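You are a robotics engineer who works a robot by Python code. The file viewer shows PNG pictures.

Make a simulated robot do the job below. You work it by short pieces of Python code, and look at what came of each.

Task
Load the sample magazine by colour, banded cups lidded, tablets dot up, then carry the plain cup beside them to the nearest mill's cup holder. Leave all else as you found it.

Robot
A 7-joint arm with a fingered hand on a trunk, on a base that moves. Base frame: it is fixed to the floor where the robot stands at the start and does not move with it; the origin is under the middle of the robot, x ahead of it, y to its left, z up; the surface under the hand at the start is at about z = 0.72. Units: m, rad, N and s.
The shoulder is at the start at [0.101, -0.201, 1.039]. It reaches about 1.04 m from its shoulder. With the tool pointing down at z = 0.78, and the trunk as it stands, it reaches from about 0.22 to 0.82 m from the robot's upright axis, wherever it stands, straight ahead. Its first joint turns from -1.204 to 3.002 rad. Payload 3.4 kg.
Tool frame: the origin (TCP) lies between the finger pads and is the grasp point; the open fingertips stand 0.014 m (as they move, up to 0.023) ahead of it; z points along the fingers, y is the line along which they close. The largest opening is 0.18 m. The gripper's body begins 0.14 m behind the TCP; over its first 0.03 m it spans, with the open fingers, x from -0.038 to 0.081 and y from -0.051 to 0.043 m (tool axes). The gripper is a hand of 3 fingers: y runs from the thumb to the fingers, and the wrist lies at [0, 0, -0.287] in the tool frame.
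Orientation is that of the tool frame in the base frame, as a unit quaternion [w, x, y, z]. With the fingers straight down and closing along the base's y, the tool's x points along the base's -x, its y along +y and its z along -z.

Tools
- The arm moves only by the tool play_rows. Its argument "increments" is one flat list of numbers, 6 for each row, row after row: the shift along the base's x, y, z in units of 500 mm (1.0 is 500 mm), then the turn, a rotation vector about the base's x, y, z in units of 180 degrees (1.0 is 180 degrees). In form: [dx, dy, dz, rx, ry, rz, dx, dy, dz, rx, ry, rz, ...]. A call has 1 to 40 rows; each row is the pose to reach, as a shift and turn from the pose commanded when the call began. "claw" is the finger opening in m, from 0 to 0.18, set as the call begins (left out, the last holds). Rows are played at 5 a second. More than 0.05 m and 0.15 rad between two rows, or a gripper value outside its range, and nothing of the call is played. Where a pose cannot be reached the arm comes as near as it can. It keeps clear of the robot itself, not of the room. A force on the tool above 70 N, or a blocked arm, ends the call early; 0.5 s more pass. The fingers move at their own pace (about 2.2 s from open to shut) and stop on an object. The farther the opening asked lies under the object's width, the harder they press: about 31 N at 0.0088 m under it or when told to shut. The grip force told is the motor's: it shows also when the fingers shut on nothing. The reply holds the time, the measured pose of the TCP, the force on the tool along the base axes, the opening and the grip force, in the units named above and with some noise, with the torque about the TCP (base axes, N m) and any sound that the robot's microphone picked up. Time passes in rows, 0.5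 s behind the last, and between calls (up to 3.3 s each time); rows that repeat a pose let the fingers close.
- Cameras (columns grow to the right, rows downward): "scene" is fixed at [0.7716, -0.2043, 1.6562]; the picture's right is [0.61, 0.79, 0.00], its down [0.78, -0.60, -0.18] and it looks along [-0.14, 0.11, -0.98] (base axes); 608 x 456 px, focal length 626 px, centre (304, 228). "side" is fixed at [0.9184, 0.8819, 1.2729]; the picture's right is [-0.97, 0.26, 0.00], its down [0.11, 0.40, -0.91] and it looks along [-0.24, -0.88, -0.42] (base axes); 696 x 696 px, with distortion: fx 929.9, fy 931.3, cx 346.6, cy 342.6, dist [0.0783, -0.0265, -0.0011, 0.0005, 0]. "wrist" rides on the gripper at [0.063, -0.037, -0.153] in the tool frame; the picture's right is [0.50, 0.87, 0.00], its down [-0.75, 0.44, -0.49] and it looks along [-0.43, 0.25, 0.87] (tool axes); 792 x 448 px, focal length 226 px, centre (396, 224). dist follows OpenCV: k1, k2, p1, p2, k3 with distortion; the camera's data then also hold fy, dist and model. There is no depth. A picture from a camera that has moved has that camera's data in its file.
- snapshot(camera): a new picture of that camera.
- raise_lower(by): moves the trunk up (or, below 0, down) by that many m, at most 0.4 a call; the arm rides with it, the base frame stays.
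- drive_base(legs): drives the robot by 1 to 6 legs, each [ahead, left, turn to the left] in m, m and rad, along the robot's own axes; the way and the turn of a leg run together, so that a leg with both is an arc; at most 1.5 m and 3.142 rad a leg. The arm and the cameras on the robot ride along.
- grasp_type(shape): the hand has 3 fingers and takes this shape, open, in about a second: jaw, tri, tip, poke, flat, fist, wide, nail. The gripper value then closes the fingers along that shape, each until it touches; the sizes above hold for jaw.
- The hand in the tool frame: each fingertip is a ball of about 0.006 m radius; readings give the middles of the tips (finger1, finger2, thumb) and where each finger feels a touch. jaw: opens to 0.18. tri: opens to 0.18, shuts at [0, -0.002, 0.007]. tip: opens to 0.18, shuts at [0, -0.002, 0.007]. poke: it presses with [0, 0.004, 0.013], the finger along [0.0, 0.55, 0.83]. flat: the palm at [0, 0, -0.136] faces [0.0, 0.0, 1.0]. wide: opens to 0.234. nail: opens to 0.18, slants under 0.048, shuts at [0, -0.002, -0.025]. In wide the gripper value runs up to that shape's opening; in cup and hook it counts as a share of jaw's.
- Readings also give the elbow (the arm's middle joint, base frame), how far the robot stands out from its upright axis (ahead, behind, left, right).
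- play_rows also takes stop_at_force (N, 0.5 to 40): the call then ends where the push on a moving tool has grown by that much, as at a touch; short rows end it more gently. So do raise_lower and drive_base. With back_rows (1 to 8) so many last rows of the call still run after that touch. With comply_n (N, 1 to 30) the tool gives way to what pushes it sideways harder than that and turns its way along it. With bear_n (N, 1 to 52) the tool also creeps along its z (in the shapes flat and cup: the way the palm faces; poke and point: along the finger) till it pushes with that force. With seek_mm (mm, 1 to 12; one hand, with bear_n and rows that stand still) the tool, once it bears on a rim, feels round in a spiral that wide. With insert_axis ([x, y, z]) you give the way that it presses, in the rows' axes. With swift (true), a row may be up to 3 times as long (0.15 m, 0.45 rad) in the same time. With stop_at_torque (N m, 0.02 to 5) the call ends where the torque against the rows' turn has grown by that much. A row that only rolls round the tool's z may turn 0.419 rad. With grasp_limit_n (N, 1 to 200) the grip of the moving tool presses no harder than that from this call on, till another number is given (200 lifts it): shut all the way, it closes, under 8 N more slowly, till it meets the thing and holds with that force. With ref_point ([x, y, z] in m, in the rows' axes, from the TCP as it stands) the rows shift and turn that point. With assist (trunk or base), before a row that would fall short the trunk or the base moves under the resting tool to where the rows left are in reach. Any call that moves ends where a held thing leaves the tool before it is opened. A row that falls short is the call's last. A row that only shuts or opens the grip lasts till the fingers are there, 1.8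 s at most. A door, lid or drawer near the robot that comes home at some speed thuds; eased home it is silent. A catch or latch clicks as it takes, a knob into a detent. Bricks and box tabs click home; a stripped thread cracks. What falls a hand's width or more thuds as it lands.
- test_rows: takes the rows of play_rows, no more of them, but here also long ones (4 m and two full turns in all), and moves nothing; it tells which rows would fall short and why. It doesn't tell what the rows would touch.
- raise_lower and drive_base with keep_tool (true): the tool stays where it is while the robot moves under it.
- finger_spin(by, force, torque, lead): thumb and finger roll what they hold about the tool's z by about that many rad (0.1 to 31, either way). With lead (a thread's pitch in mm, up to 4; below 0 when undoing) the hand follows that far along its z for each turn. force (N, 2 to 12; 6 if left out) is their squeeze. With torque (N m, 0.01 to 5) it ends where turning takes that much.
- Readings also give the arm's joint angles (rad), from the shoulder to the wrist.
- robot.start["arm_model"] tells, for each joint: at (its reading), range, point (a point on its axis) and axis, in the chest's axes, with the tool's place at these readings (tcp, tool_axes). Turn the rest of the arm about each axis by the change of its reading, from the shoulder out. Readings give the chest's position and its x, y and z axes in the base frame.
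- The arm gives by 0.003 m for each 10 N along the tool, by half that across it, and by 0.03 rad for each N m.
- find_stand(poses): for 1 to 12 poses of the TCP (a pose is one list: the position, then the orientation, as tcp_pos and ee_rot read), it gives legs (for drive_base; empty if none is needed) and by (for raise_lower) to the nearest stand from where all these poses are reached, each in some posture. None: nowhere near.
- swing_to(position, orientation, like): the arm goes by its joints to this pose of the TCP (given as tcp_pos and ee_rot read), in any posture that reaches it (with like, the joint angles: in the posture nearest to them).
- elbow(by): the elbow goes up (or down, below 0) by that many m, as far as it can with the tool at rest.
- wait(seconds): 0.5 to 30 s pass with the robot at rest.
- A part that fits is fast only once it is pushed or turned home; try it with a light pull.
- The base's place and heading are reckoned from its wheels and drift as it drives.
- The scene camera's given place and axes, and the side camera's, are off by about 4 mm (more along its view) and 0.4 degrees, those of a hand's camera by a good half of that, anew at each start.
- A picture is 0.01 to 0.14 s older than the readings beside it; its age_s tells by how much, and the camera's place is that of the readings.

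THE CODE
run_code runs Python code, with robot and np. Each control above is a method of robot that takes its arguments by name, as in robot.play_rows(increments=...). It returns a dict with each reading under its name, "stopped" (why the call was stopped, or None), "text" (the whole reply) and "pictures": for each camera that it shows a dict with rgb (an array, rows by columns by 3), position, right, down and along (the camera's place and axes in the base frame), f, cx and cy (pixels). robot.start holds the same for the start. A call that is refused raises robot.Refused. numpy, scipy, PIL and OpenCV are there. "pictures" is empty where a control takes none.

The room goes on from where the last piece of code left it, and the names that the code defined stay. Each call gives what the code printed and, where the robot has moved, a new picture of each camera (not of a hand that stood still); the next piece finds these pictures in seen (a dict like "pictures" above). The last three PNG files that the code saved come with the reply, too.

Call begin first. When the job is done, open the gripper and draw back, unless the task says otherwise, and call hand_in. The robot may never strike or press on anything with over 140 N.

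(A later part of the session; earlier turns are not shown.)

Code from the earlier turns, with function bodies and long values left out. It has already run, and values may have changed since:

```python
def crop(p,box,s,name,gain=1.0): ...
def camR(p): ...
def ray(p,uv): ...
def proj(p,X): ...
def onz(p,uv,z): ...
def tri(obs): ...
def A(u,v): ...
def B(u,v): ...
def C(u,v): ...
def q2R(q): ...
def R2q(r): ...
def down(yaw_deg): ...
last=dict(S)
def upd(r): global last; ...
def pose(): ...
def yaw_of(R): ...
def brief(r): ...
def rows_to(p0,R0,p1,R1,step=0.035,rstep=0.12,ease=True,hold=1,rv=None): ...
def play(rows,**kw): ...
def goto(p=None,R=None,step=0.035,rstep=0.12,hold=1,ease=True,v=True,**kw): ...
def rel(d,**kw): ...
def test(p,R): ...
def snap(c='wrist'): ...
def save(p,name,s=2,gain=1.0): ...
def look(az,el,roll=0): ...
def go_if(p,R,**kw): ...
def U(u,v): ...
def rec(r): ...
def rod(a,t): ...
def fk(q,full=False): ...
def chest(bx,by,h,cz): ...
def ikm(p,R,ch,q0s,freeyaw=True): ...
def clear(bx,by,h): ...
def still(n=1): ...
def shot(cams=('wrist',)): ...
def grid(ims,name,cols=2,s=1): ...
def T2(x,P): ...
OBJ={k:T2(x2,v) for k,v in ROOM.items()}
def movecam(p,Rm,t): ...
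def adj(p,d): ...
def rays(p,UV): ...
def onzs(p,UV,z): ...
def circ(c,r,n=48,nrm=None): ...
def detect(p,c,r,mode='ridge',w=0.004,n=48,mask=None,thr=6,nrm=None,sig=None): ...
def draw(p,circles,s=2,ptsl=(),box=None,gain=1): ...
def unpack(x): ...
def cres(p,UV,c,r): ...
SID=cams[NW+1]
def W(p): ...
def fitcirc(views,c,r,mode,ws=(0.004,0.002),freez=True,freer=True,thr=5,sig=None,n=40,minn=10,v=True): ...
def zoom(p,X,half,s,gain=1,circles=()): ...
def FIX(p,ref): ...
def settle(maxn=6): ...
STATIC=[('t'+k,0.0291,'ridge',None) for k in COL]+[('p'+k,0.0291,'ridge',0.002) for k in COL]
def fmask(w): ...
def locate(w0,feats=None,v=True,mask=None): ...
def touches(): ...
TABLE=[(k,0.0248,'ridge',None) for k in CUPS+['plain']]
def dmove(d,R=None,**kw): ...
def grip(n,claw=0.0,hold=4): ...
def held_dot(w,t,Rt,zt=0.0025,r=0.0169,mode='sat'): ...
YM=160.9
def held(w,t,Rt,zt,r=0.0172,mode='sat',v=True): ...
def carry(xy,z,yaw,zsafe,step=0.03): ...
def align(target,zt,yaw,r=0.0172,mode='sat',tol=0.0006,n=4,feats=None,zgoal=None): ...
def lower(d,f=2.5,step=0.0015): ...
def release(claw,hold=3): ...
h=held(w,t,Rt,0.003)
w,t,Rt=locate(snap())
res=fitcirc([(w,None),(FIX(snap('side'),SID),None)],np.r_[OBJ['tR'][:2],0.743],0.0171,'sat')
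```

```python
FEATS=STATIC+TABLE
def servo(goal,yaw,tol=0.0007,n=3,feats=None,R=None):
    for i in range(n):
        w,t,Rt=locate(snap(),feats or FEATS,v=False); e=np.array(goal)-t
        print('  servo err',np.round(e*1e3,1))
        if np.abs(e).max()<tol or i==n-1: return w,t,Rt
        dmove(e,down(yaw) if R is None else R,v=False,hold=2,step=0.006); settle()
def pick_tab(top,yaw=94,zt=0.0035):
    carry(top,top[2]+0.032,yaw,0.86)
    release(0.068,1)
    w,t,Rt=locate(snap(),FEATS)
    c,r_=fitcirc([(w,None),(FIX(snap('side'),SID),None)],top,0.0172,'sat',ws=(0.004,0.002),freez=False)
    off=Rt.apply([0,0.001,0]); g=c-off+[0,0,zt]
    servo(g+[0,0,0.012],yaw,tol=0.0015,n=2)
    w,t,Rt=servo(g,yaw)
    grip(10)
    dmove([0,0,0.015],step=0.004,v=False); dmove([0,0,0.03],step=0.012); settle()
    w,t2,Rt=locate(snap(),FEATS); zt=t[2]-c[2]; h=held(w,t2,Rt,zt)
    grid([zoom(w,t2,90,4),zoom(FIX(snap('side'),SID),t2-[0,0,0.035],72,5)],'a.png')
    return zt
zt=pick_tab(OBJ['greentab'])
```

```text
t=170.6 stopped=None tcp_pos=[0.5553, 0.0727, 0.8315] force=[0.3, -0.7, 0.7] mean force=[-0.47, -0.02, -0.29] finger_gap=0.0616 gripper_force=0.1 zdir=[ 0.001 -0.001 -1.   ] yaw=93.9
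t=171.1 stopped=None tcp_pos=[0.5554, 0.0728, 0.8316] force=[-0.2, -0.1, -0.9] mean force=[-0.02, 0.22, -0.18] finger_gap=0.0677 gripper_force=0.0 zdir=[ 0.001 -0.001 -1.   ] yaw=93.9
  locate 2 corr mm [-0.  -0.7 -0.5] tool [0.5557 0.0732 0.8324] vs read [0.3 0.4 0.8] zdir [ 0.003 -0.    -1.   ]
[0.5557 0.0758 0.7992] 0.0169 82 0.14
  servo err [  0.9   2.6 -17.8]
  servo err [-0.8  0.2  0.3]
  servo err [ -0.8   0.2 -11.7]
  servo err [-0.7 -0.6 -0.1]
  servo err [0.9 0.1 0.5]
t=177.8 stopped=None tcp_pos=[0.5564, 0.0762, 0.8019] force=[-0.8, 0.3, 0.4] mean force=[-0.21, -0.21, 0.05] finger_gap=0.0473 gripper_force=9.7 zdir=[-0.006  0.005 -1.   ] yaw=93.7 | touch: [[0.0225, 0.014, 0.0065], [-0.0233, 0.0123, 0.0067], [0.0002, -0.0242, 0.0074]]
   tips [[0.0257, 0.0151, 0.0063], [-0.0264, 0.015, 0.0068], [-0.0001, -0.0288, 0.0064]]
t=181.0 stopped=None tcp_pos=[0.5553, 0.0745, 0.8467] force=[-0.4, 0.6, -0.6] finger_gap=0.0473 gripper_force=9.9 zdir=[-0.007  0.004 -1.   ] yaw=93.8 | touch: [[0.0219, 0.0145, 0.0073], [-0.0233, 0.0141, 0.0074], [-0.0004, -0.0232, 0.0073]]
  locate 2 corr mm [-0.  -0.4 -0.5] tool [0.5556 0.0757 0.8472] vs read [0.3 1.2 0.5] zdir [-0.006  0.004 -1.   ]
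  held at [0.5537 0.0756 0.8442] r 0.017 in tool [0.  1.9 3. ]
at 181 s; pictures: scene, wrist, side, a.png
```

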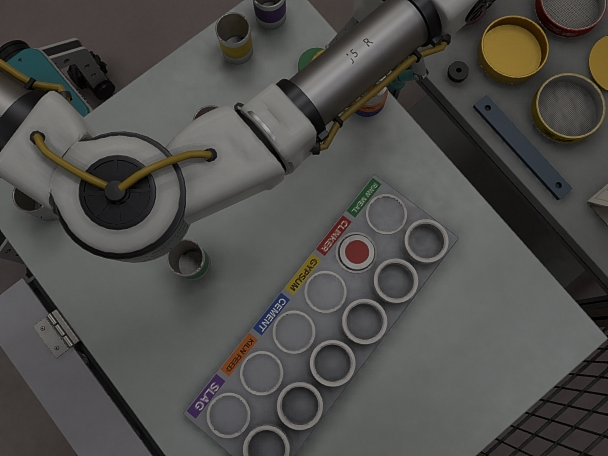

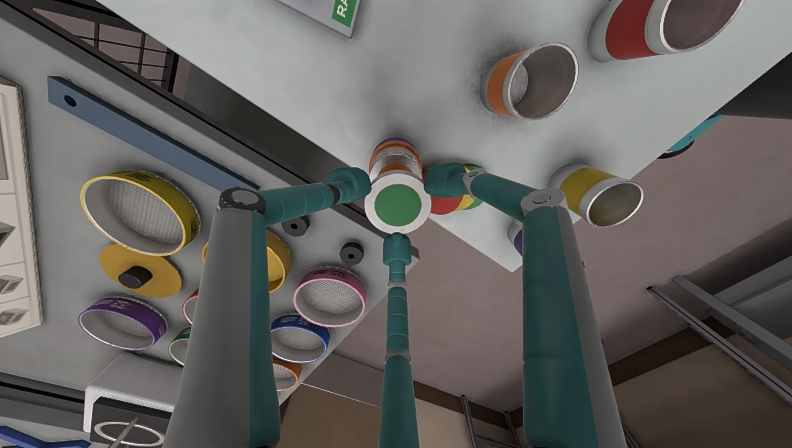

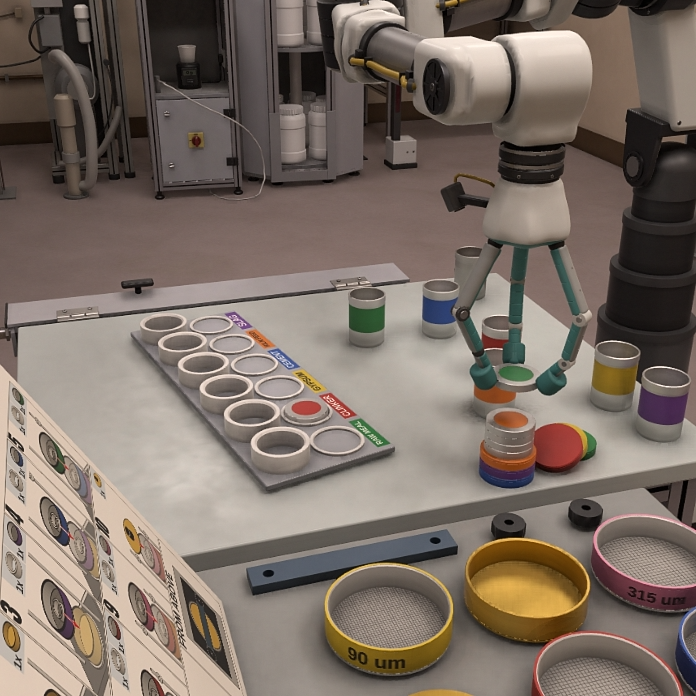

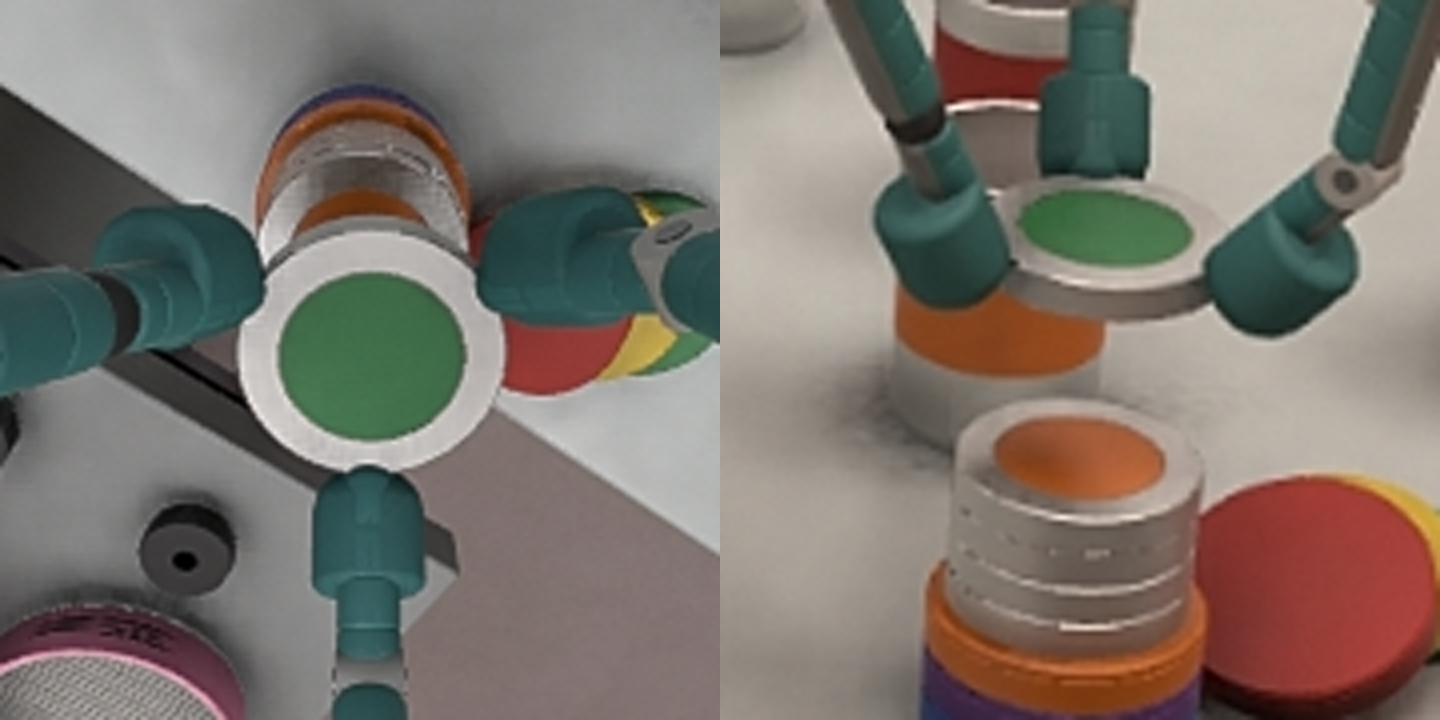

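```python
def place_tab(k,zt):
    T=OBJ['t'+k]
    carry(T+down(YM).apply([0,-0.0015,0]),0.754+zt,YM,0.85)
    w,t,h,e=align(T,zt,YM)
    assert np.linalg.norm(e)<0.001
    lower(h[2]-0.7434+0.003)
    w,t,Rt=locate(snap()); h=held(w,t,Rt,zt); print(h-T)
    assert h[2]<0.7485 and np.linalg.norm((h-T)[:2])<0.0016
    release(0.062)
    dmove([0,0,0.06],step=0.012,v=False); settle()
    w,t,Rt=locate(snap()); s_=FIX(snap('side'),SID)
    res=fitcirc([(w,None),(s_,None)],np.r_[T[:2],0.743],0.0171,'sat'); print('PLACED',k,res[0]-T)
    grid([zoom(w,T,60,6),zoom(s_,T,45,8)],'b.png')
    return s_
s_=place_tab('G',zt)
top=fitcirc([(s_,None)],OBJ['greentab']-[0,0,0.0086],0.0169,'sat',freez=False)[0]
```

```text
t=188.5 stopped=None tcp_pos=[0.715, -0.0265, 0.7594] force=[-0.3, -0.5, -1.7] mean force=[-0.2, -0.01, -1.06] finger_gap=0.047 gripper_force=9.9 zdir=[-0.001 -0.008 -1.   ] yaw=160.9 | touch: [[0.0213, 0.014, 0.0071], [-0.0236, 0.0119, 0.0068], [-0.0002, -0.0253, 0.0076]]
  locate 8 corr mm [-1.7 -0.   0.3] tool [ 0.7136 -0.0257  0.7593] vs read [-1.4  0.8 -0.1] zdir [-0.    -0.004 -1.   ]
  held at [ 0.7127 -0.0268  0.7563] r 0.0171 in tool [-0.4  1.3  3. ]
  err mm [ 0.7 -0.8]
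  locate 9 corr mm [-0.2  0.2  0.6] tool [ 0.7134 -0.0263  0.7593] vs read [-1.5  0.8  0.1] zdir [ 0.    -0.004 -1.   ]
  held at [ 0.7129 -0.0275  0.7562] r 0.0171 in tool [-0.2  1.3  3. ]
  err mm [ 0.6 -0.1]
  locate 8 corr mm [-1.7  0.2  0.2] tool [ 0.7141 -0.0262  0.759 ] vs read [-0.8  1.7  0.5] zdir [-0.002  0.007 -1.   ]
  held at [ 0.7136 -0.0273  0.756 ] r 0.0171 in tool [-0.2  1.2  3. ]
  err mm [-0.1 -0.4]
lower: stopped in row 9: the force on the tool changed by as much a
t=193.8 stopped=None tcp_pos=[0.7157, -0.0284, 0.749] force=[0.6, -0.2, -1.0] mean force=[0.2, -0.04, -0.18] finger_gap=0.047 gripper_force=10.0 zdir=[-0.001  0.004 -1.   ] yaw=160.8 | touch: [[0.0223, 0.0126, 0.0072], [-0.0233, 0.0133, 0.0069], [0.0001, -0.0255, 0.0067]]
  locate 9 corr mm [-1.1  0.1  0.6] tool [ 0.7144 -0.0265  0.7489] vs read [-1.3  1.9 -0.1] zdir [-0.     0.006 -1.   ]
  held at [ 0.7139 -0.0273  0.7459] r 0.0171 in tool [-0.2  1.   3. ]
[0.0004 0.0003 0.0078]
t=195.4 stopped=None tcp_pos=[0.7157, -0.0284, 0.7492] force=[-0.3, -0.5, 0.4] mean force=[0.07, 0.03, 0.11] finger_gap=0.0619 gripper_force=0.0 zdir=[-0.001  0.004 -1.   ] yaw=160.8
  locate 11 corr mm [-0.5  0.6  1.2] tool [ 0.7142 -0.0267  0.808 ] vs read [-2.   1.  -0.2] zdir [-0.001  0.006 -1.   ]
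[ 0.7142 -0.0274  0.7436] 0.0168 82 0.03
PLACED G [0.0007 0.0002 0.0055]
[0.5552 0.076  0.7906] 0.0173 42 0.06
at 198 s; pictures: scene, wrist, side, b.png
```

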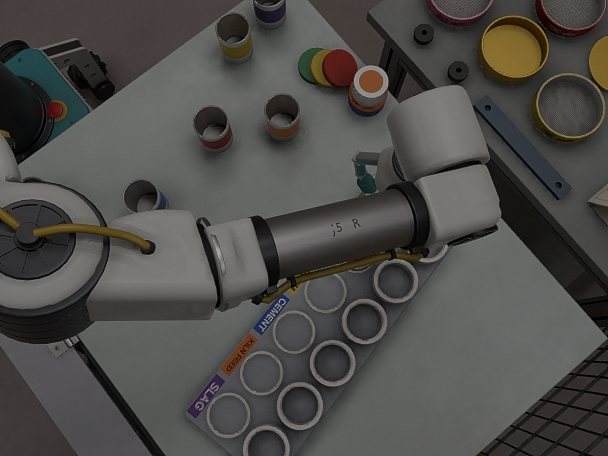

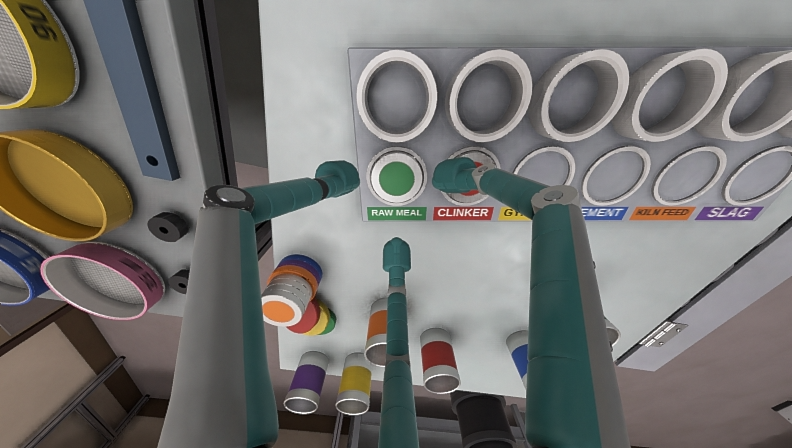

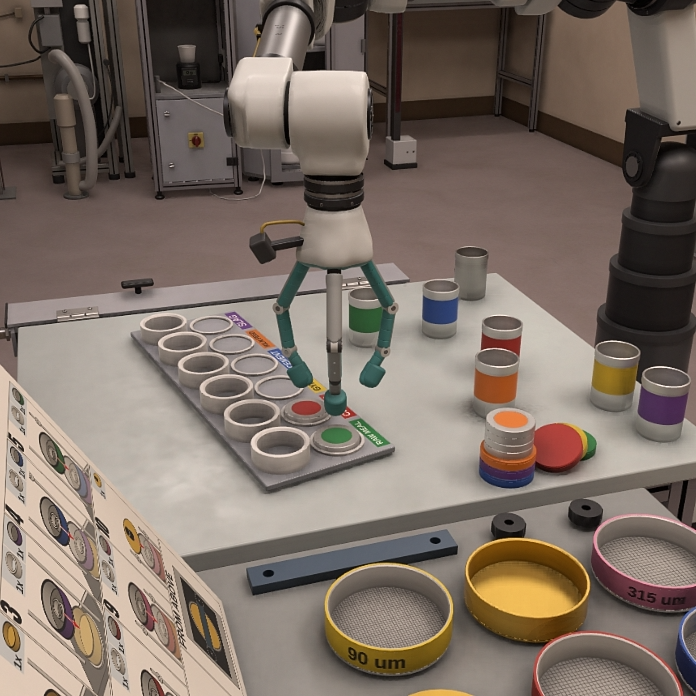

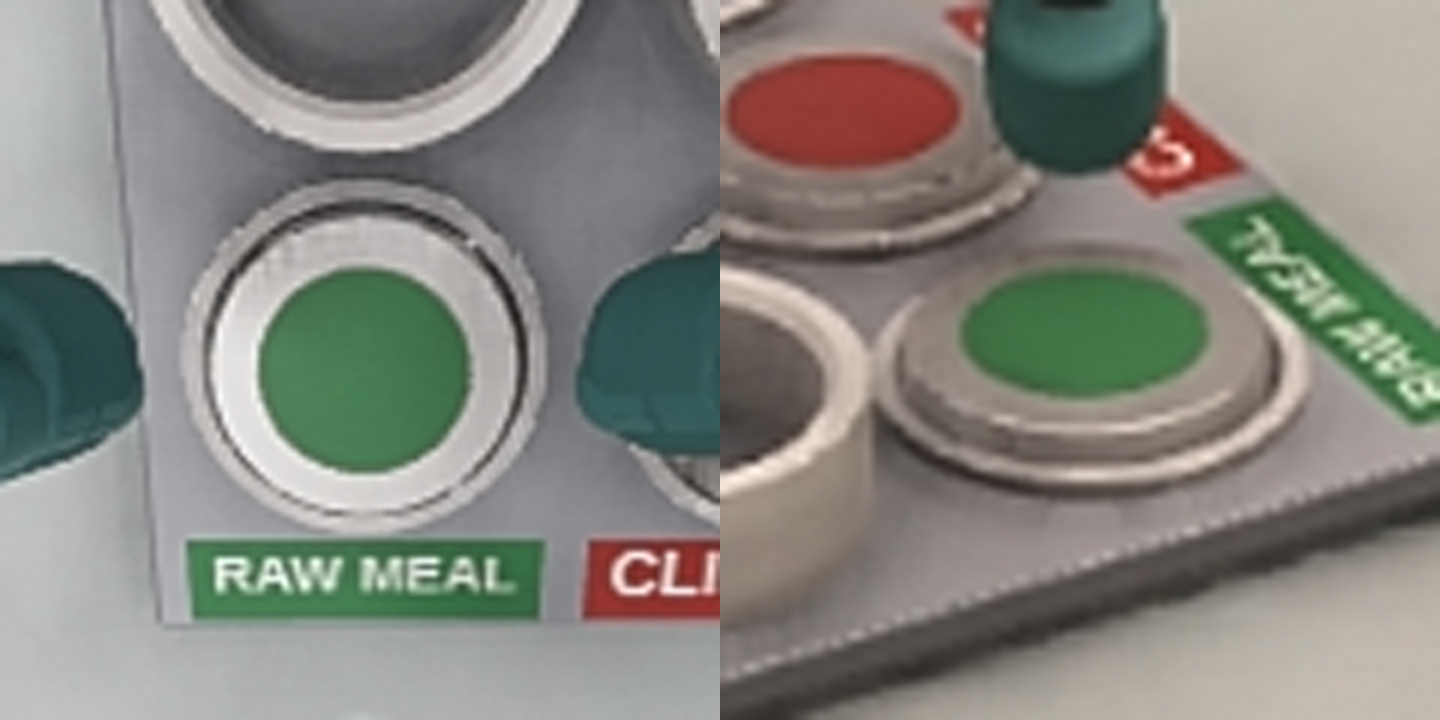

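```python
def filled(k,c):
    global FEATS
    OBJ['d'+k]=np.r_[c[:2],0.7435]
    STATIC[:]=[f for f in STATIC if f[0]!='t'+k]+[('d'+k,0.0171,'sat',None)]
    FEATS=STATIC+TABLE
filled('R',[0.7279,-0.0997]); filled('G',[0.7142,-0.0274])
def place_tab(k,zt):
    T=OBJ['t'+k]
    carry(T+down(YM).apply([0,-0.0015,0]),0.754+zt,YM,0.85)
    w,t,h,e=align(T,zt,YM)
    assert np.linalg.norm(e)<0.001
    lower(h[2]-0.7434+0.003)
    w,t,Rt=locate(snap()); h=held(w,t,Rt,zt); print(h-T)
    assert h[2]<0.7485 and np.linalg.norm((h-T)[:2])<0.0016
    release(0.062)
    dmove([0,0,0.06],step=0.012,v=False); settle()
    STATIC[:]=[f for f in STATIC if f[0]!='t'+k]
    w,t,Rt=locate(snap()); s_=FIX(snap('side'),SID)
    res=fitcirc([(w,None),(s_,None)],np.r_[T[:2],0.743],0.0171,'sat'); print('PLACED',k,res[0]-T); filled(k,res[0])
    grid([zoom(w,T,60,6),zoom(s_,T,45,8)],'b.png')
    return s_
zt=pick_tab(top); s_=place_tab('O',zt)
```

```text
t=204.9 stopped=None tcp_pos=[0.5547, 0.0754, 0.8216] force=[1.0, -0.2, -0.4] mean force=[-0.01, -0.07, -0.42] finger_gap=0.062 gripper_force=0.0 zdir=[ 0.004 -0.004 -1.   ] yaw=94.0
t=205.4 stopped=None tcp_pos=[0.5548, 0.0754, 0.8217] force=[0.2, -0.4, 0.5] mean force=[-0.12, 0.09, -0.13] finger_gap=0.0676 gripper_force=0.0 zdir=[ 0.004 -0.004 -1.   ] yaw=94.0
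  locate 2 corr mm [-0.  -0.5  0.1] tool [0.5545 0.0763 0.8236] vs read [-0.3  0.9  1.9] zdir [ 0.004 -0.004 -1.   ]
[0.5554 0.0758 0.7906] 0.0174 82 0.13
  servo err [  1.9  -0.4 -17.5]
  servo err [-0.7 -0.1 -0.3]
  servo err [ -0.7  -0.1 -12.3]
  servo err [ 0.5 -0.2  0.5]
t=212.1 stopped=None tcp_pos=[0.5555, 0.0755, 0.7926] force=[0.3, 0.0, -0.1] mean force=[-0.1, 0.1, -0.04] finger_gap=0.0471 gripper_force=10.0 zdir=[-0.006  0.003 -1.   ] yaw=94.0 | touch: [[0.0223, 0.0135, 0.0067], [-0.0231, 0.0146, 0.0076], [-0.0001, -0.0249, 0.0069]]
   tips [[0.0258, 0.0144, 0.0063], [-0.0264, 0.0154, 0.0075], [0.0007, -0.0285, 0.0074]]
t=215.2 stopped=None tcp_pos=[0.557, 0.0766, 0.8383] force=[0.7, 0.2, -1.2] finger_gap=0.0474 gripper_force=10.3 zdir=[-0.006  0.003 -1.   ] yaw=94.0 | touch: [[0.0224, 0.0138, 0.0066], [-0.0217, 0.0135, 0.0077], [-0.0003, -0.0234, 0.0065]]
  locate 2 corr mm [ 0.3  0.2 -0.4] tool [0.5561 0.0759 0.8388] vs read [-1.  -0.7  0.6] zdir [-0.004  0.002 -1.   ]
  held at [0.5538 0.0757 0.8358] r 0.0174 in tool [-0.   2.3  3. ]
t=223.9 stopped=None tcp_pos=[0.7693, -0.3158, 0.7577] force=[-0.4, 0.0, -0.8] mean force=[0.03, 0.07, -0.99] finger_gap=0.0469 gripper_force=9.7 zdir=[ 0.002  0.01  -1.   ] yaw=160.8 | touch: [[0.0223, 0.0141, 0.0077], [-0.0228, 0.014, 0.0071], [0.0, -0.0243, 0.0071]]
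  locate 11 corr mm [-1.3  0.5  0.6] tool [ 0.7685 -0.3149  0.7582] vs read [-0.8  0.9  0.5] zdir [ 0.    0.01 -1.  ]
  held at [ 0.7678 -0.3168  0.7551] r 0.0174 in tool [-0.  2.  3.]
  err mm [ 1.7 -1.2]
  locate 10 corr mm [0.4 0.2 0.4] tool [ 0.7705 -0.3159  0.7584] vs read [-1.7  2.5  1.4] zdir [ 0.002 -0.002 -1.   ]
  held at [ 0.7698 -0.3175  0.7553] r 0.0174 in tool [-0.2  1.7  3. ]
  err mm [-0.3 -0.5]
  locate 10 corr mm [-1.2  1.1  1. ] tool [ 0.7698 -0.3166  0.7586] vs read [-0.1  0.5  0.9] zdir [ 0.    -0.002 -1.   ]
  held at [ 0.7691 -0.3182  0.7555] r 0.0174 in tool [-0.2  1.7  3. ]
  err mm [0.3 0.1]
lower: stopped in row 9: the force on the tool changed by as much a
t=229.2 stopped=None tcp_pos=[0.771, -0.3174, 0.7484] force=[0.4, -0.1, -1.1] mean force=[0.02, 0.02, -0.59] finger_gap=0.0469 gripper_force=10.4 zdir=[-0.001 -0.004 -1.   ] yaw=160.8 | touch: [[0.0223, 0.0142, 0.0074], [-0.0235, 0.0131, 0.0064], [0.0001, -0.0241, 0.0071]]
  locate 11 corr mm [ 0.3  2.  -0.4] tool [ 0.7699 -0.3164  0.749 ] vs read [-1.1  1.   0.6] zdir [ 0.001 -0.002 -1.   ]
  held at [ 0.7693 -0.318   0.7459] r 0.0174 in tool [-0.1  1.6  3. ]
[-0.0001  0.      0.0079]
t=230.8 stopped=None tcp_pos=[0.771, -0.3174, 0.7488] force=[0.6, -0.1, -0.2] mean force=[0.15, -0.02, -0.29] finger_gap=0.0619 gripper_force=0.0 zdir=[-0.001 -0.004 -1.   ] yaw=160.8
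  locate 10 corr mm [-0.4  1.4 -0.9] tool [ 0.7699 -0.3163  0.8089] vs read [-1.5  2.  -0.4] zdir [ 0.001 -0.002 -1.   ]
[ 0.7695 -0.318   0.7436] 0.0173 82 0.04
PLACED O [0.0001 0.     0.0056]
at 234 s; pictures: scene, wrist, side, a.png, b.png
```

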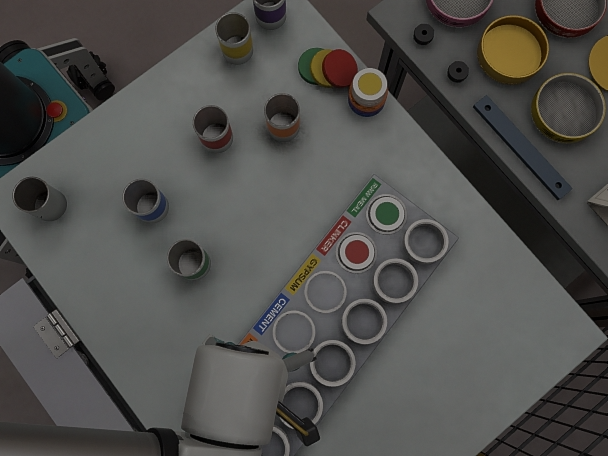

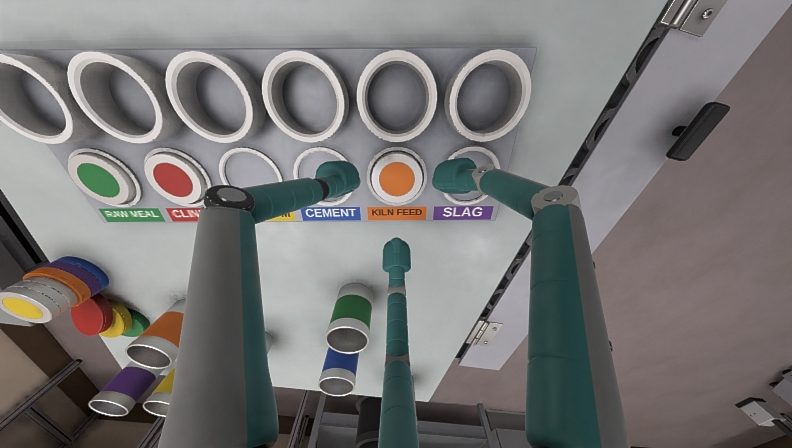

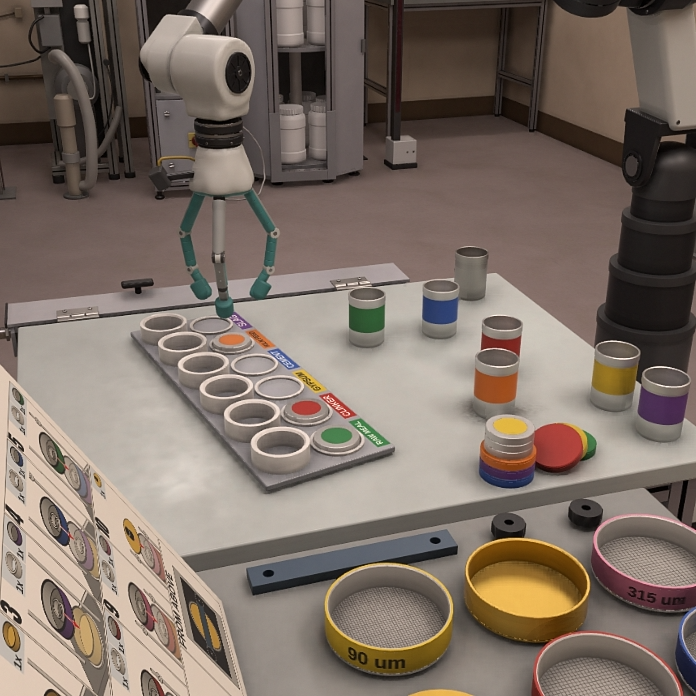

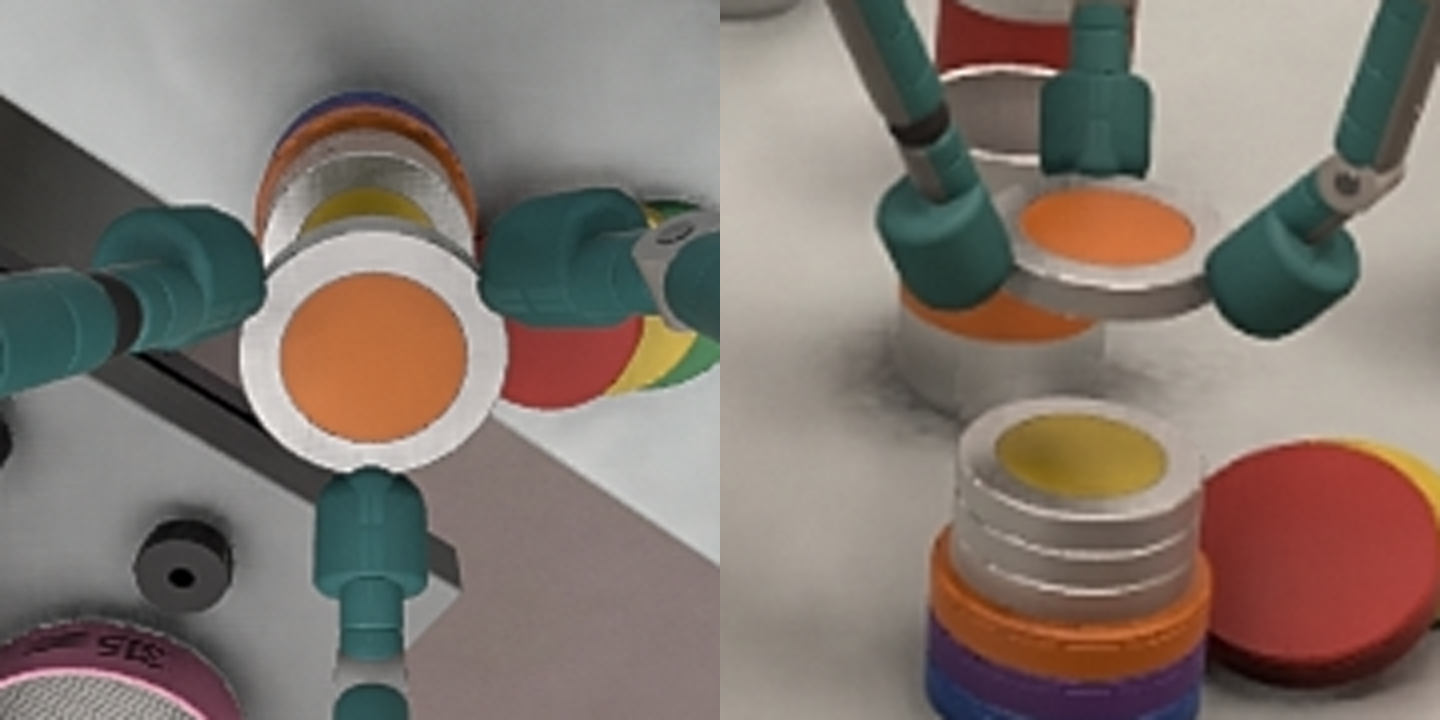

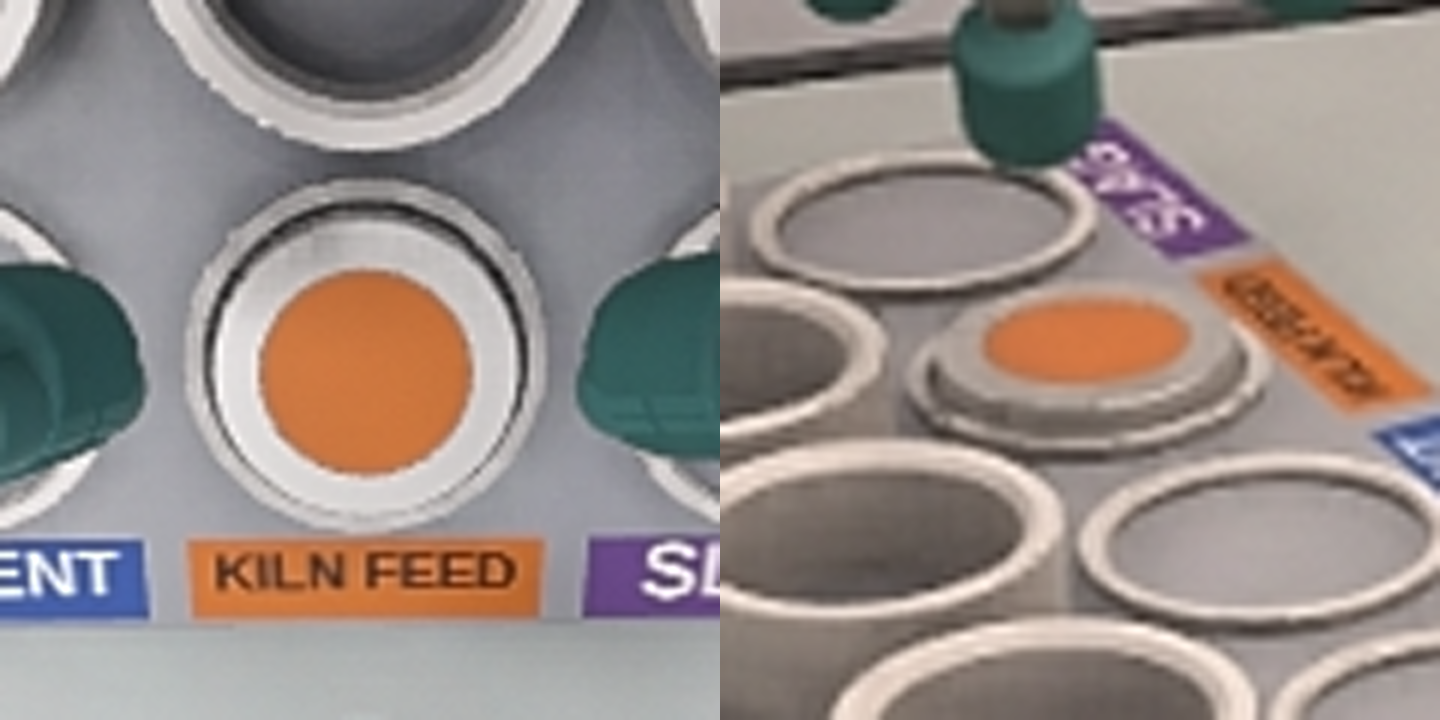

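```python
top=fitcirc([(s_,None)],OBJ['greentab']-[0,0,0.0172],0.0169,'sat',freez=False)[0]
zt=pick_tab(top); s_=place_tab('Y',zt)
```

```text
[0.5548 0.0751 0.782 ] 0.0174 42 0.07
t=242.2 stopped=None tcp_pos=[0.557, 0.0744, 0.814] force=[0.1, -0.4, 0.1] mean force=[-0.41, 0.05, 0.3] finger_gap=0.0619 gripper_force=0.1 zdir=[-0.001 -0.001 -1.   ] yaw=94.0
t=242.8 stopped=None tcp_pos=[0.557, 0.0744, 0.8141] force=[-0.2, -0.2, -0.1] mean force=[-0.28, 0.23, -0.18] finger_gap=0.0683 gripper_force=0.0 zdir=[-0.001 -0.001 -1.   ] yaw=94.0
  locate 2 corr mm [-0.1 -1.3 -0.1] tool [0.5568 0.0743 0.8146] vs read [-0.2 -0.1  0.5] zdir [ 0.    -0.002 -1.   ]
[0.5551 0.0752 0.782 ] 0.0174 82 0.13
  servo err [ -0.7   1.  -17.2]
  servo err [ 0.1 -0.2 -0.3]
  servo err [  0.1  -0.2 -12.3]
  servo err [ 0.1  0.7 -0.1]
t=248.4 stopped=None tcp_pos=[0.556, 0.0745, 0.7841] force=[0.6, -0.1, 0.5] mean force=[0.09, 0.11, -0.07] finger_gap=0.0466 gripper_force=10.5 zdir=[-0.001 -0.001 -1.   ] yaw=94.0 | touch: [[0.0211, 0.0135, 0.0075], [-0.0227, 0.0138, 0.0073], [-0.0003, -0.0236, 0.007]]
   tips [[0.0259, 0.015, 0.0073], [-0.0269, 0.0162, 0.0065], [0.0006, -0.0281, 0.0072]]
t=251.4 stopped=None tcp_pos=[0.5562, 0.0769, 0.83] force=[0.3, -0.2, -0.2] finger_gap=0.0466 gripper_force=10.2 zdir=[-0.001 -0.001 -1.   ] yaw=94.0 | touch: [[0.0221, 0.0142, 0.0071], [-0.0233, 0.0137, 0.0069], [0.0001, -0.024, 0.0077]]
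  locate 2 corr mm [ 0.5 -0.3  0. ] tool [0.5555 0.0757 0.8303] vs read [-0.6 -1.4  0.3] zdir [-0.001 -0.002 -1.   ]
  held at [0.553  0.0764 0.8267] r 0.0174 in tool [-0.9  2.5  3.6]
t=258.8 stopped=None tcp_pos=[0.742, -0.1721, 0.7576] force=[0.0, -0.6, -0.9] mean force=[0.34, -0.38, -0.79] finger_gap=0.0469 gripper_force=10.1 zdir=[ 0.003  0.004 -1.   ] yaw=160.9 | touch: [[0.0221, 0.0122, 0.0073], [-0.0234, 0.0127, 0.0069], [0.0, -0.0237, 0.0067]]
  locate 10 corr mm [-0.2  0.2 -0.3] tool [ 0.742  -0.1716  0.7586] vs read [0.  0.5 1. ] zdir [ 0.002  0.004 -1.   ]
  held at [ 0.7406 -0.1731  0.755 ] r 0.0175 in tool [-0.8  1.9  3.6]
  err mm [0.8 0.4]
  locate 10 corr mm [-1.1  0.2  0.6] tool [ 0.7427 -0.1715  0.7576] vs read [-0.3  1.4  0.3] zdir [ 0.002  0.005 -1.   ]
  held at [ 0.7413 -0.173   0.754 ] r 0.0174 in tool [-0.8  1.9  3.6]
  err mm [0.2 0.3]
lower: stopped in row 10: the force on the tool changed by as much 
t=262.8 stopped=None tcp_pos=[0.744, -0.1729, 0.749] force=[0.8, 0.6, 0.0] mean force=[0.17, 0.16, -0.5] finger_gap=0.0473 gripper_force=10.1 zdir=[ 0.003  0.004 -1.   ] yaw=160.9 | touch: [[0.0214, 0.0118, 0.0066], [-0.0229, 0.0132, 0.0072], [-0.0008, -0.0242, 0.0069]]
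  locate 11 corr mm [-0.   0.7 -0.4] tool [ 0.7423 -0.1712  0.749 ] vs read [-1.7  1.7 -0. ] zdir [ 0.003  0.005 -1.   ]
  held at [ 0.7409 -0.1725  0.7453] r 0.0175 in tool [-0.8  1.7  3.6]
[-0.0005  0.0003  0.0073]
t=264.4 stopped=None tcp_pos=[0.7439, -0.1729, 0.7494] force=[0.1, -0.2, -0.4] mean force=[0.11, 0.07, -0.14] finger_gap=0.0617 gripper_force=0.0 zdir=[ 0.003  0.004 -1.   ] yaw=160.9
  locate 10 corr mm [-1.   0.7  0.5] tool [ 0.7426 -0.171   0.8088] vs read [-0.7  2.1 -0. ] zdir [ 0.001  0.004 -1.   ]
[ 0.7414 -0.1723  0.7435] 0.0173 82 0.06
PLACED Y [-0.0001  0.0004  0.0055]
at 267 s; pictures: scene, wrist, side, a.png, b.png
```

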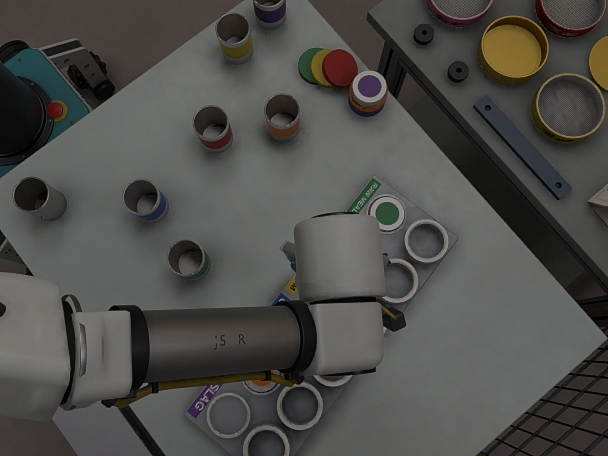

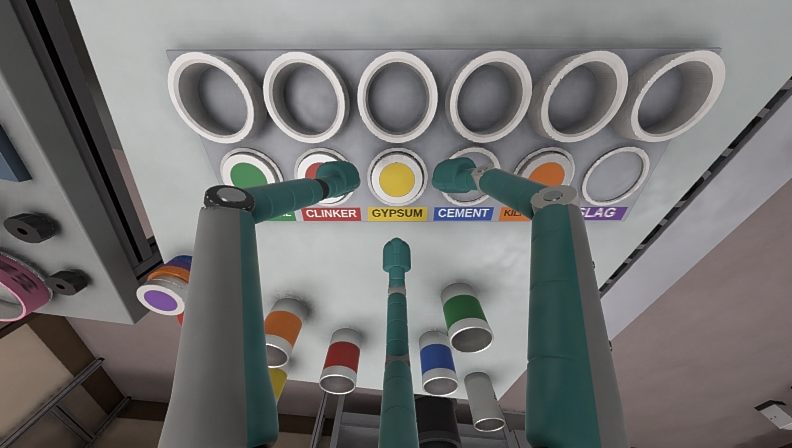

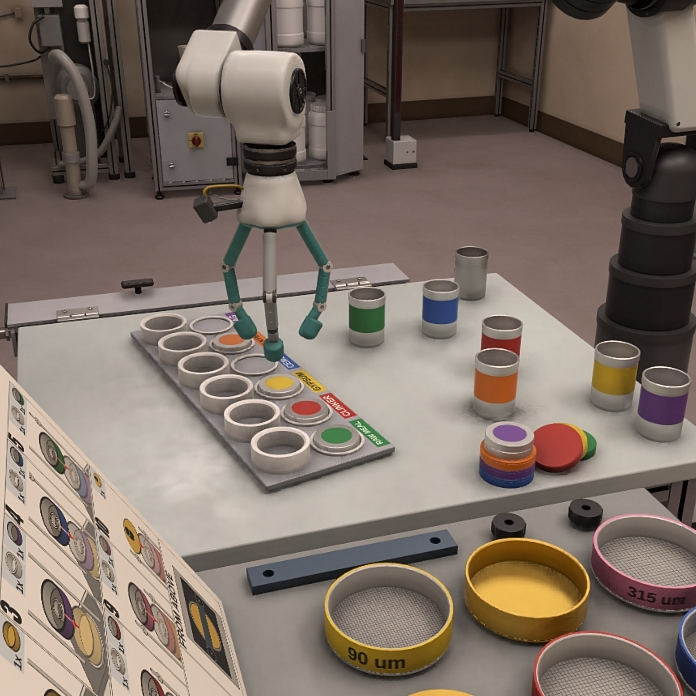

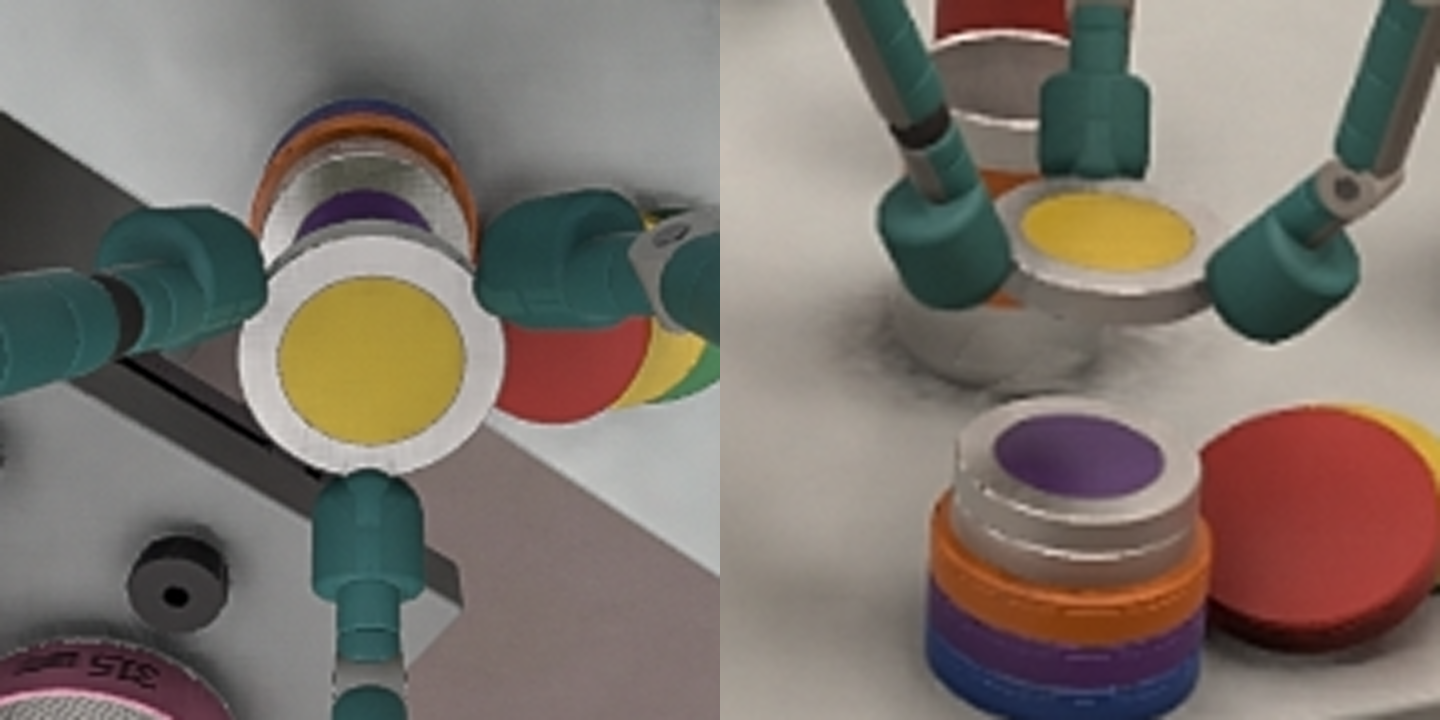

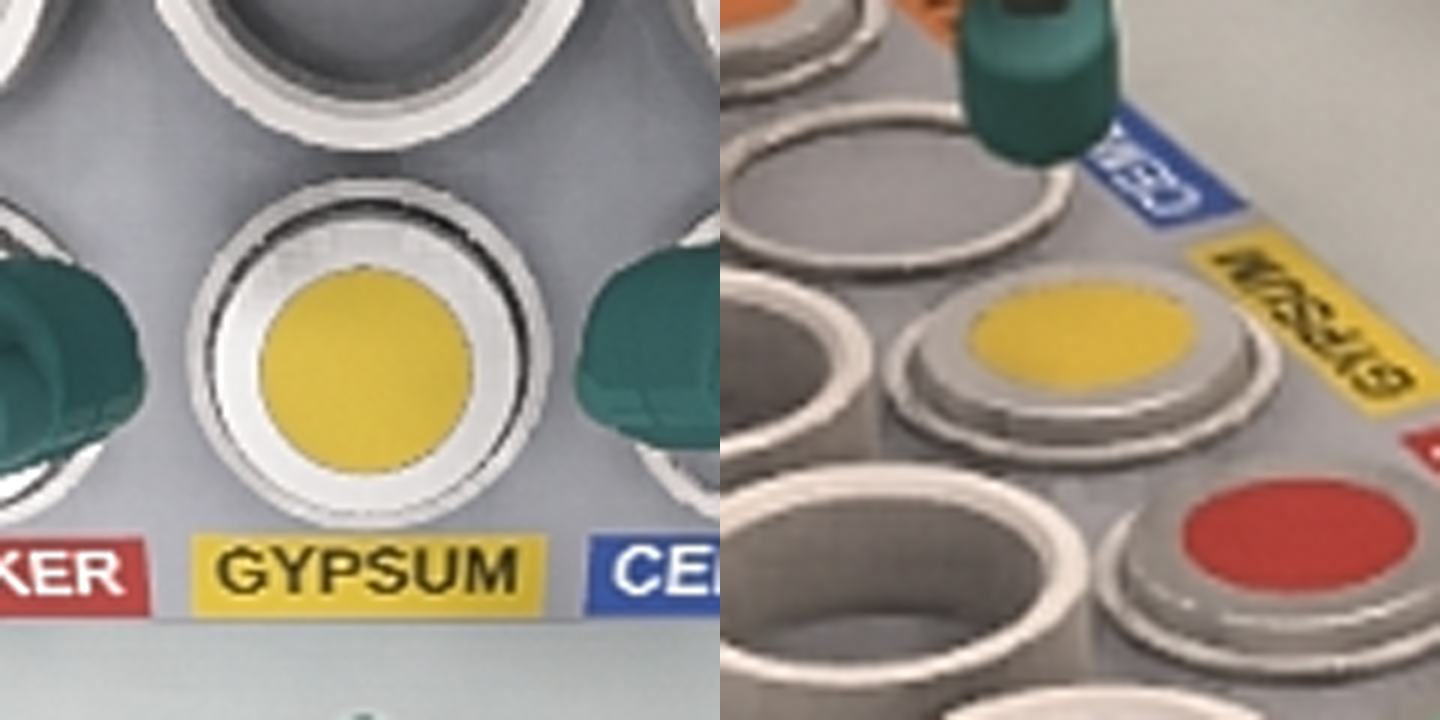

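```python
top=fitcirc([(s_,None)],OBJ['greentab']-[0,0,0.0258],0.0169,'sat',freez=False)[0]
zt=pick_tab(top,zt=0.003); s_=place_tab('P',zt)
```

```text
[0.5547 0.0752 0.7734] 0.0163 42 0.11
t=273.9 stopped=None tcp_pos=[0.5533, 0.0743, 0.8045] force=[0.2, -0.5, -0.6] mean force=[0.04, 0.53, -0.18] finger_gap=0.0618 gripper_force=0.0 zdir=[-0.004  0.001 -1.   ] yaw=94.1
t=274.4 stopped=None tcp_pos=[0.5533, 0.0744, 0.8046] force=[0.1, 0.6, -0.6] mean force=[0.13, 0.04, 0.23] finger_gap=0.068 gripper_force=0.1 zdir=[-0.004  0.001 -1.   ] yaw=94.1
  locate 2 corr mm [ 0.3 -0.4 -0.3] tool [0.5544 0.0755 0.8055] vs read [1.1 1.1 0.9] zdir [-0.001  0.003 -1.   ]
[0.5552 0.0754 0.7734] 0.0171 82 0.16
  servo err [  1.8  -0.  -17.1]
  servo err [-0.1  0.3 -0.5]
  servo err [ -0.1   0.3 -12.5]
  servo err [ 0.1 -0.3  0.2]
t=280.5 stopped=None tcp_pos=[0.5569, 0.076, 0.7756] force=[0.2, -1.2, 0.5] mean force=[0.22, -0.01, 0.14] finger_gap=0.0462 gripper_force=10.2 zdir=[ 0.003  0.003 -1.   ] yaw=93.7 | touch: [[0.0225, 0.014, 0.0075], [-0.0231, 0.0144, 0.0077], [-0.0004, -0.0239, 0.0069]]
   tips [[0.0258, 0.0143, 0.007], [-0.0265, 0.0161, 0.0068], [0.0002, -0.0287, 0.0068]]
t=283.7 stopped=None tcp_pos=[0.5566, 0.0751, 0.8219] force=[0.7, 0.3, -1.2] finger_gap=0.0465 gripper_force=9.7 zdir=[ 0.003  0.003 -1.   ] yaw=93.7 | touch: [[0.023, 0.0143, 0.0079], [-0.0219, 0.0139, 0.007], [-0.0002, -0.0243, 0.0067]]
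  locate 2 corr mm [0.1 0.4 0.2] tool [0.5568 0.0755 0.8215] vs read [ 0.2  0.5 -0.5] zdir [ 0.002  0.002 -1.   ]
  held at [0.5548 0.0751 0.8187] r 0.0172 in tool [0.3 2.  2.8]
t=293.5 stopped=None tcp_pos=[0.7832, -0.3889, 0.7559] force=[0.6, 0.7, -1.2] mean force=[0.19, -0.38, -0.53] finger_gap=0.0474 gripper_force=9.9 zdir=[ 0.  0. -1.] yaw=160.8 | touch: [[0.0224, 0.013, 0.0064], [-0.0226, 0.013, 0.0072], [0.0011, -0.0251, 0.0069]]
  locate 8 corr mm [0.2 0.6 0.2] tool [ 0.7825 -0.3875  0.7566] vs read [-0.7  1.4  0.7] zdir [ 0.001 -0.001 -1.   ]
  held at [ 0.7816 -0.3889  0.7538] r 0.0173 in tool [-0.4  1.6  2.8]
  err mm [ 1.9 -1.8]
  locate 7 corr mm [ 0.   1.2 -0.1] tool [ 0.7839 -0.3891  0.7569] vs read [-1.2  0.7  1.5] zdir [ 0.001 -0.001 -1.   ]
  held at [ 0.7833 -0.3904  0.7541] r 0.0173 in tool [-0.2  1.5  2.8]
  err mm [ 0.2 -0.3]
lower: stopped in row 9: the force on the tool changed by as much a
t=297.4 stopped=None tcp_pos=[0.7852, -0.3907, 0.7492] force=[0.2, 1.1, -2.0] mean force=[0.17, 0.07, -0.94] finger_gap=0.0466 gripper_force=10.0 zdir=[-0.002 -0.002 -1.   ] yaw=161.5 | touch: [[0.022, 0.0142, 0.0073], [-0.0228, 0.0129, 0.0069], [0.0003, -0.0249, 0.0071]]
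  locate 7 corr mm [0.2 0.9 0.9] tool [ 0.7837 -0.3891  0.749 ] vs read [-1.5  1.6 -0.2] zdir [ 0.    -0.001 -1.   ]
  held at [ 0.7829 -0.3904  0.7462] r 0.0173 in tool [-0.3  1.4  2.8]
[-0.0005  0.0003  0.0081]
t=299.1 stopped=None tcp_pos=[0.7852, -0.3911, 0.749] force=[0.4, -1.5, 0.2] mean force=[0.22, -0.06, -0.38] finger_gap=0.0623 gripper_force=0.1 zdir=[-0.002 -0.002 -1.   ] yaw=161.5
  locate 9 corr mm [-1.   0.   0.9] tool [ 0.7839 -0.3889  0.8081] vs read [0.4 2.5 0.7] zdir [-0.001 -0.002 -1.   ]
[ 0.7836 -0.3908  0.7447] 0.017 65 0.05
PLACED P [ 0.0001 -0.0001  0.0066]
at 302 s; pictures: scene, wrist, side, a.png, b.png
```

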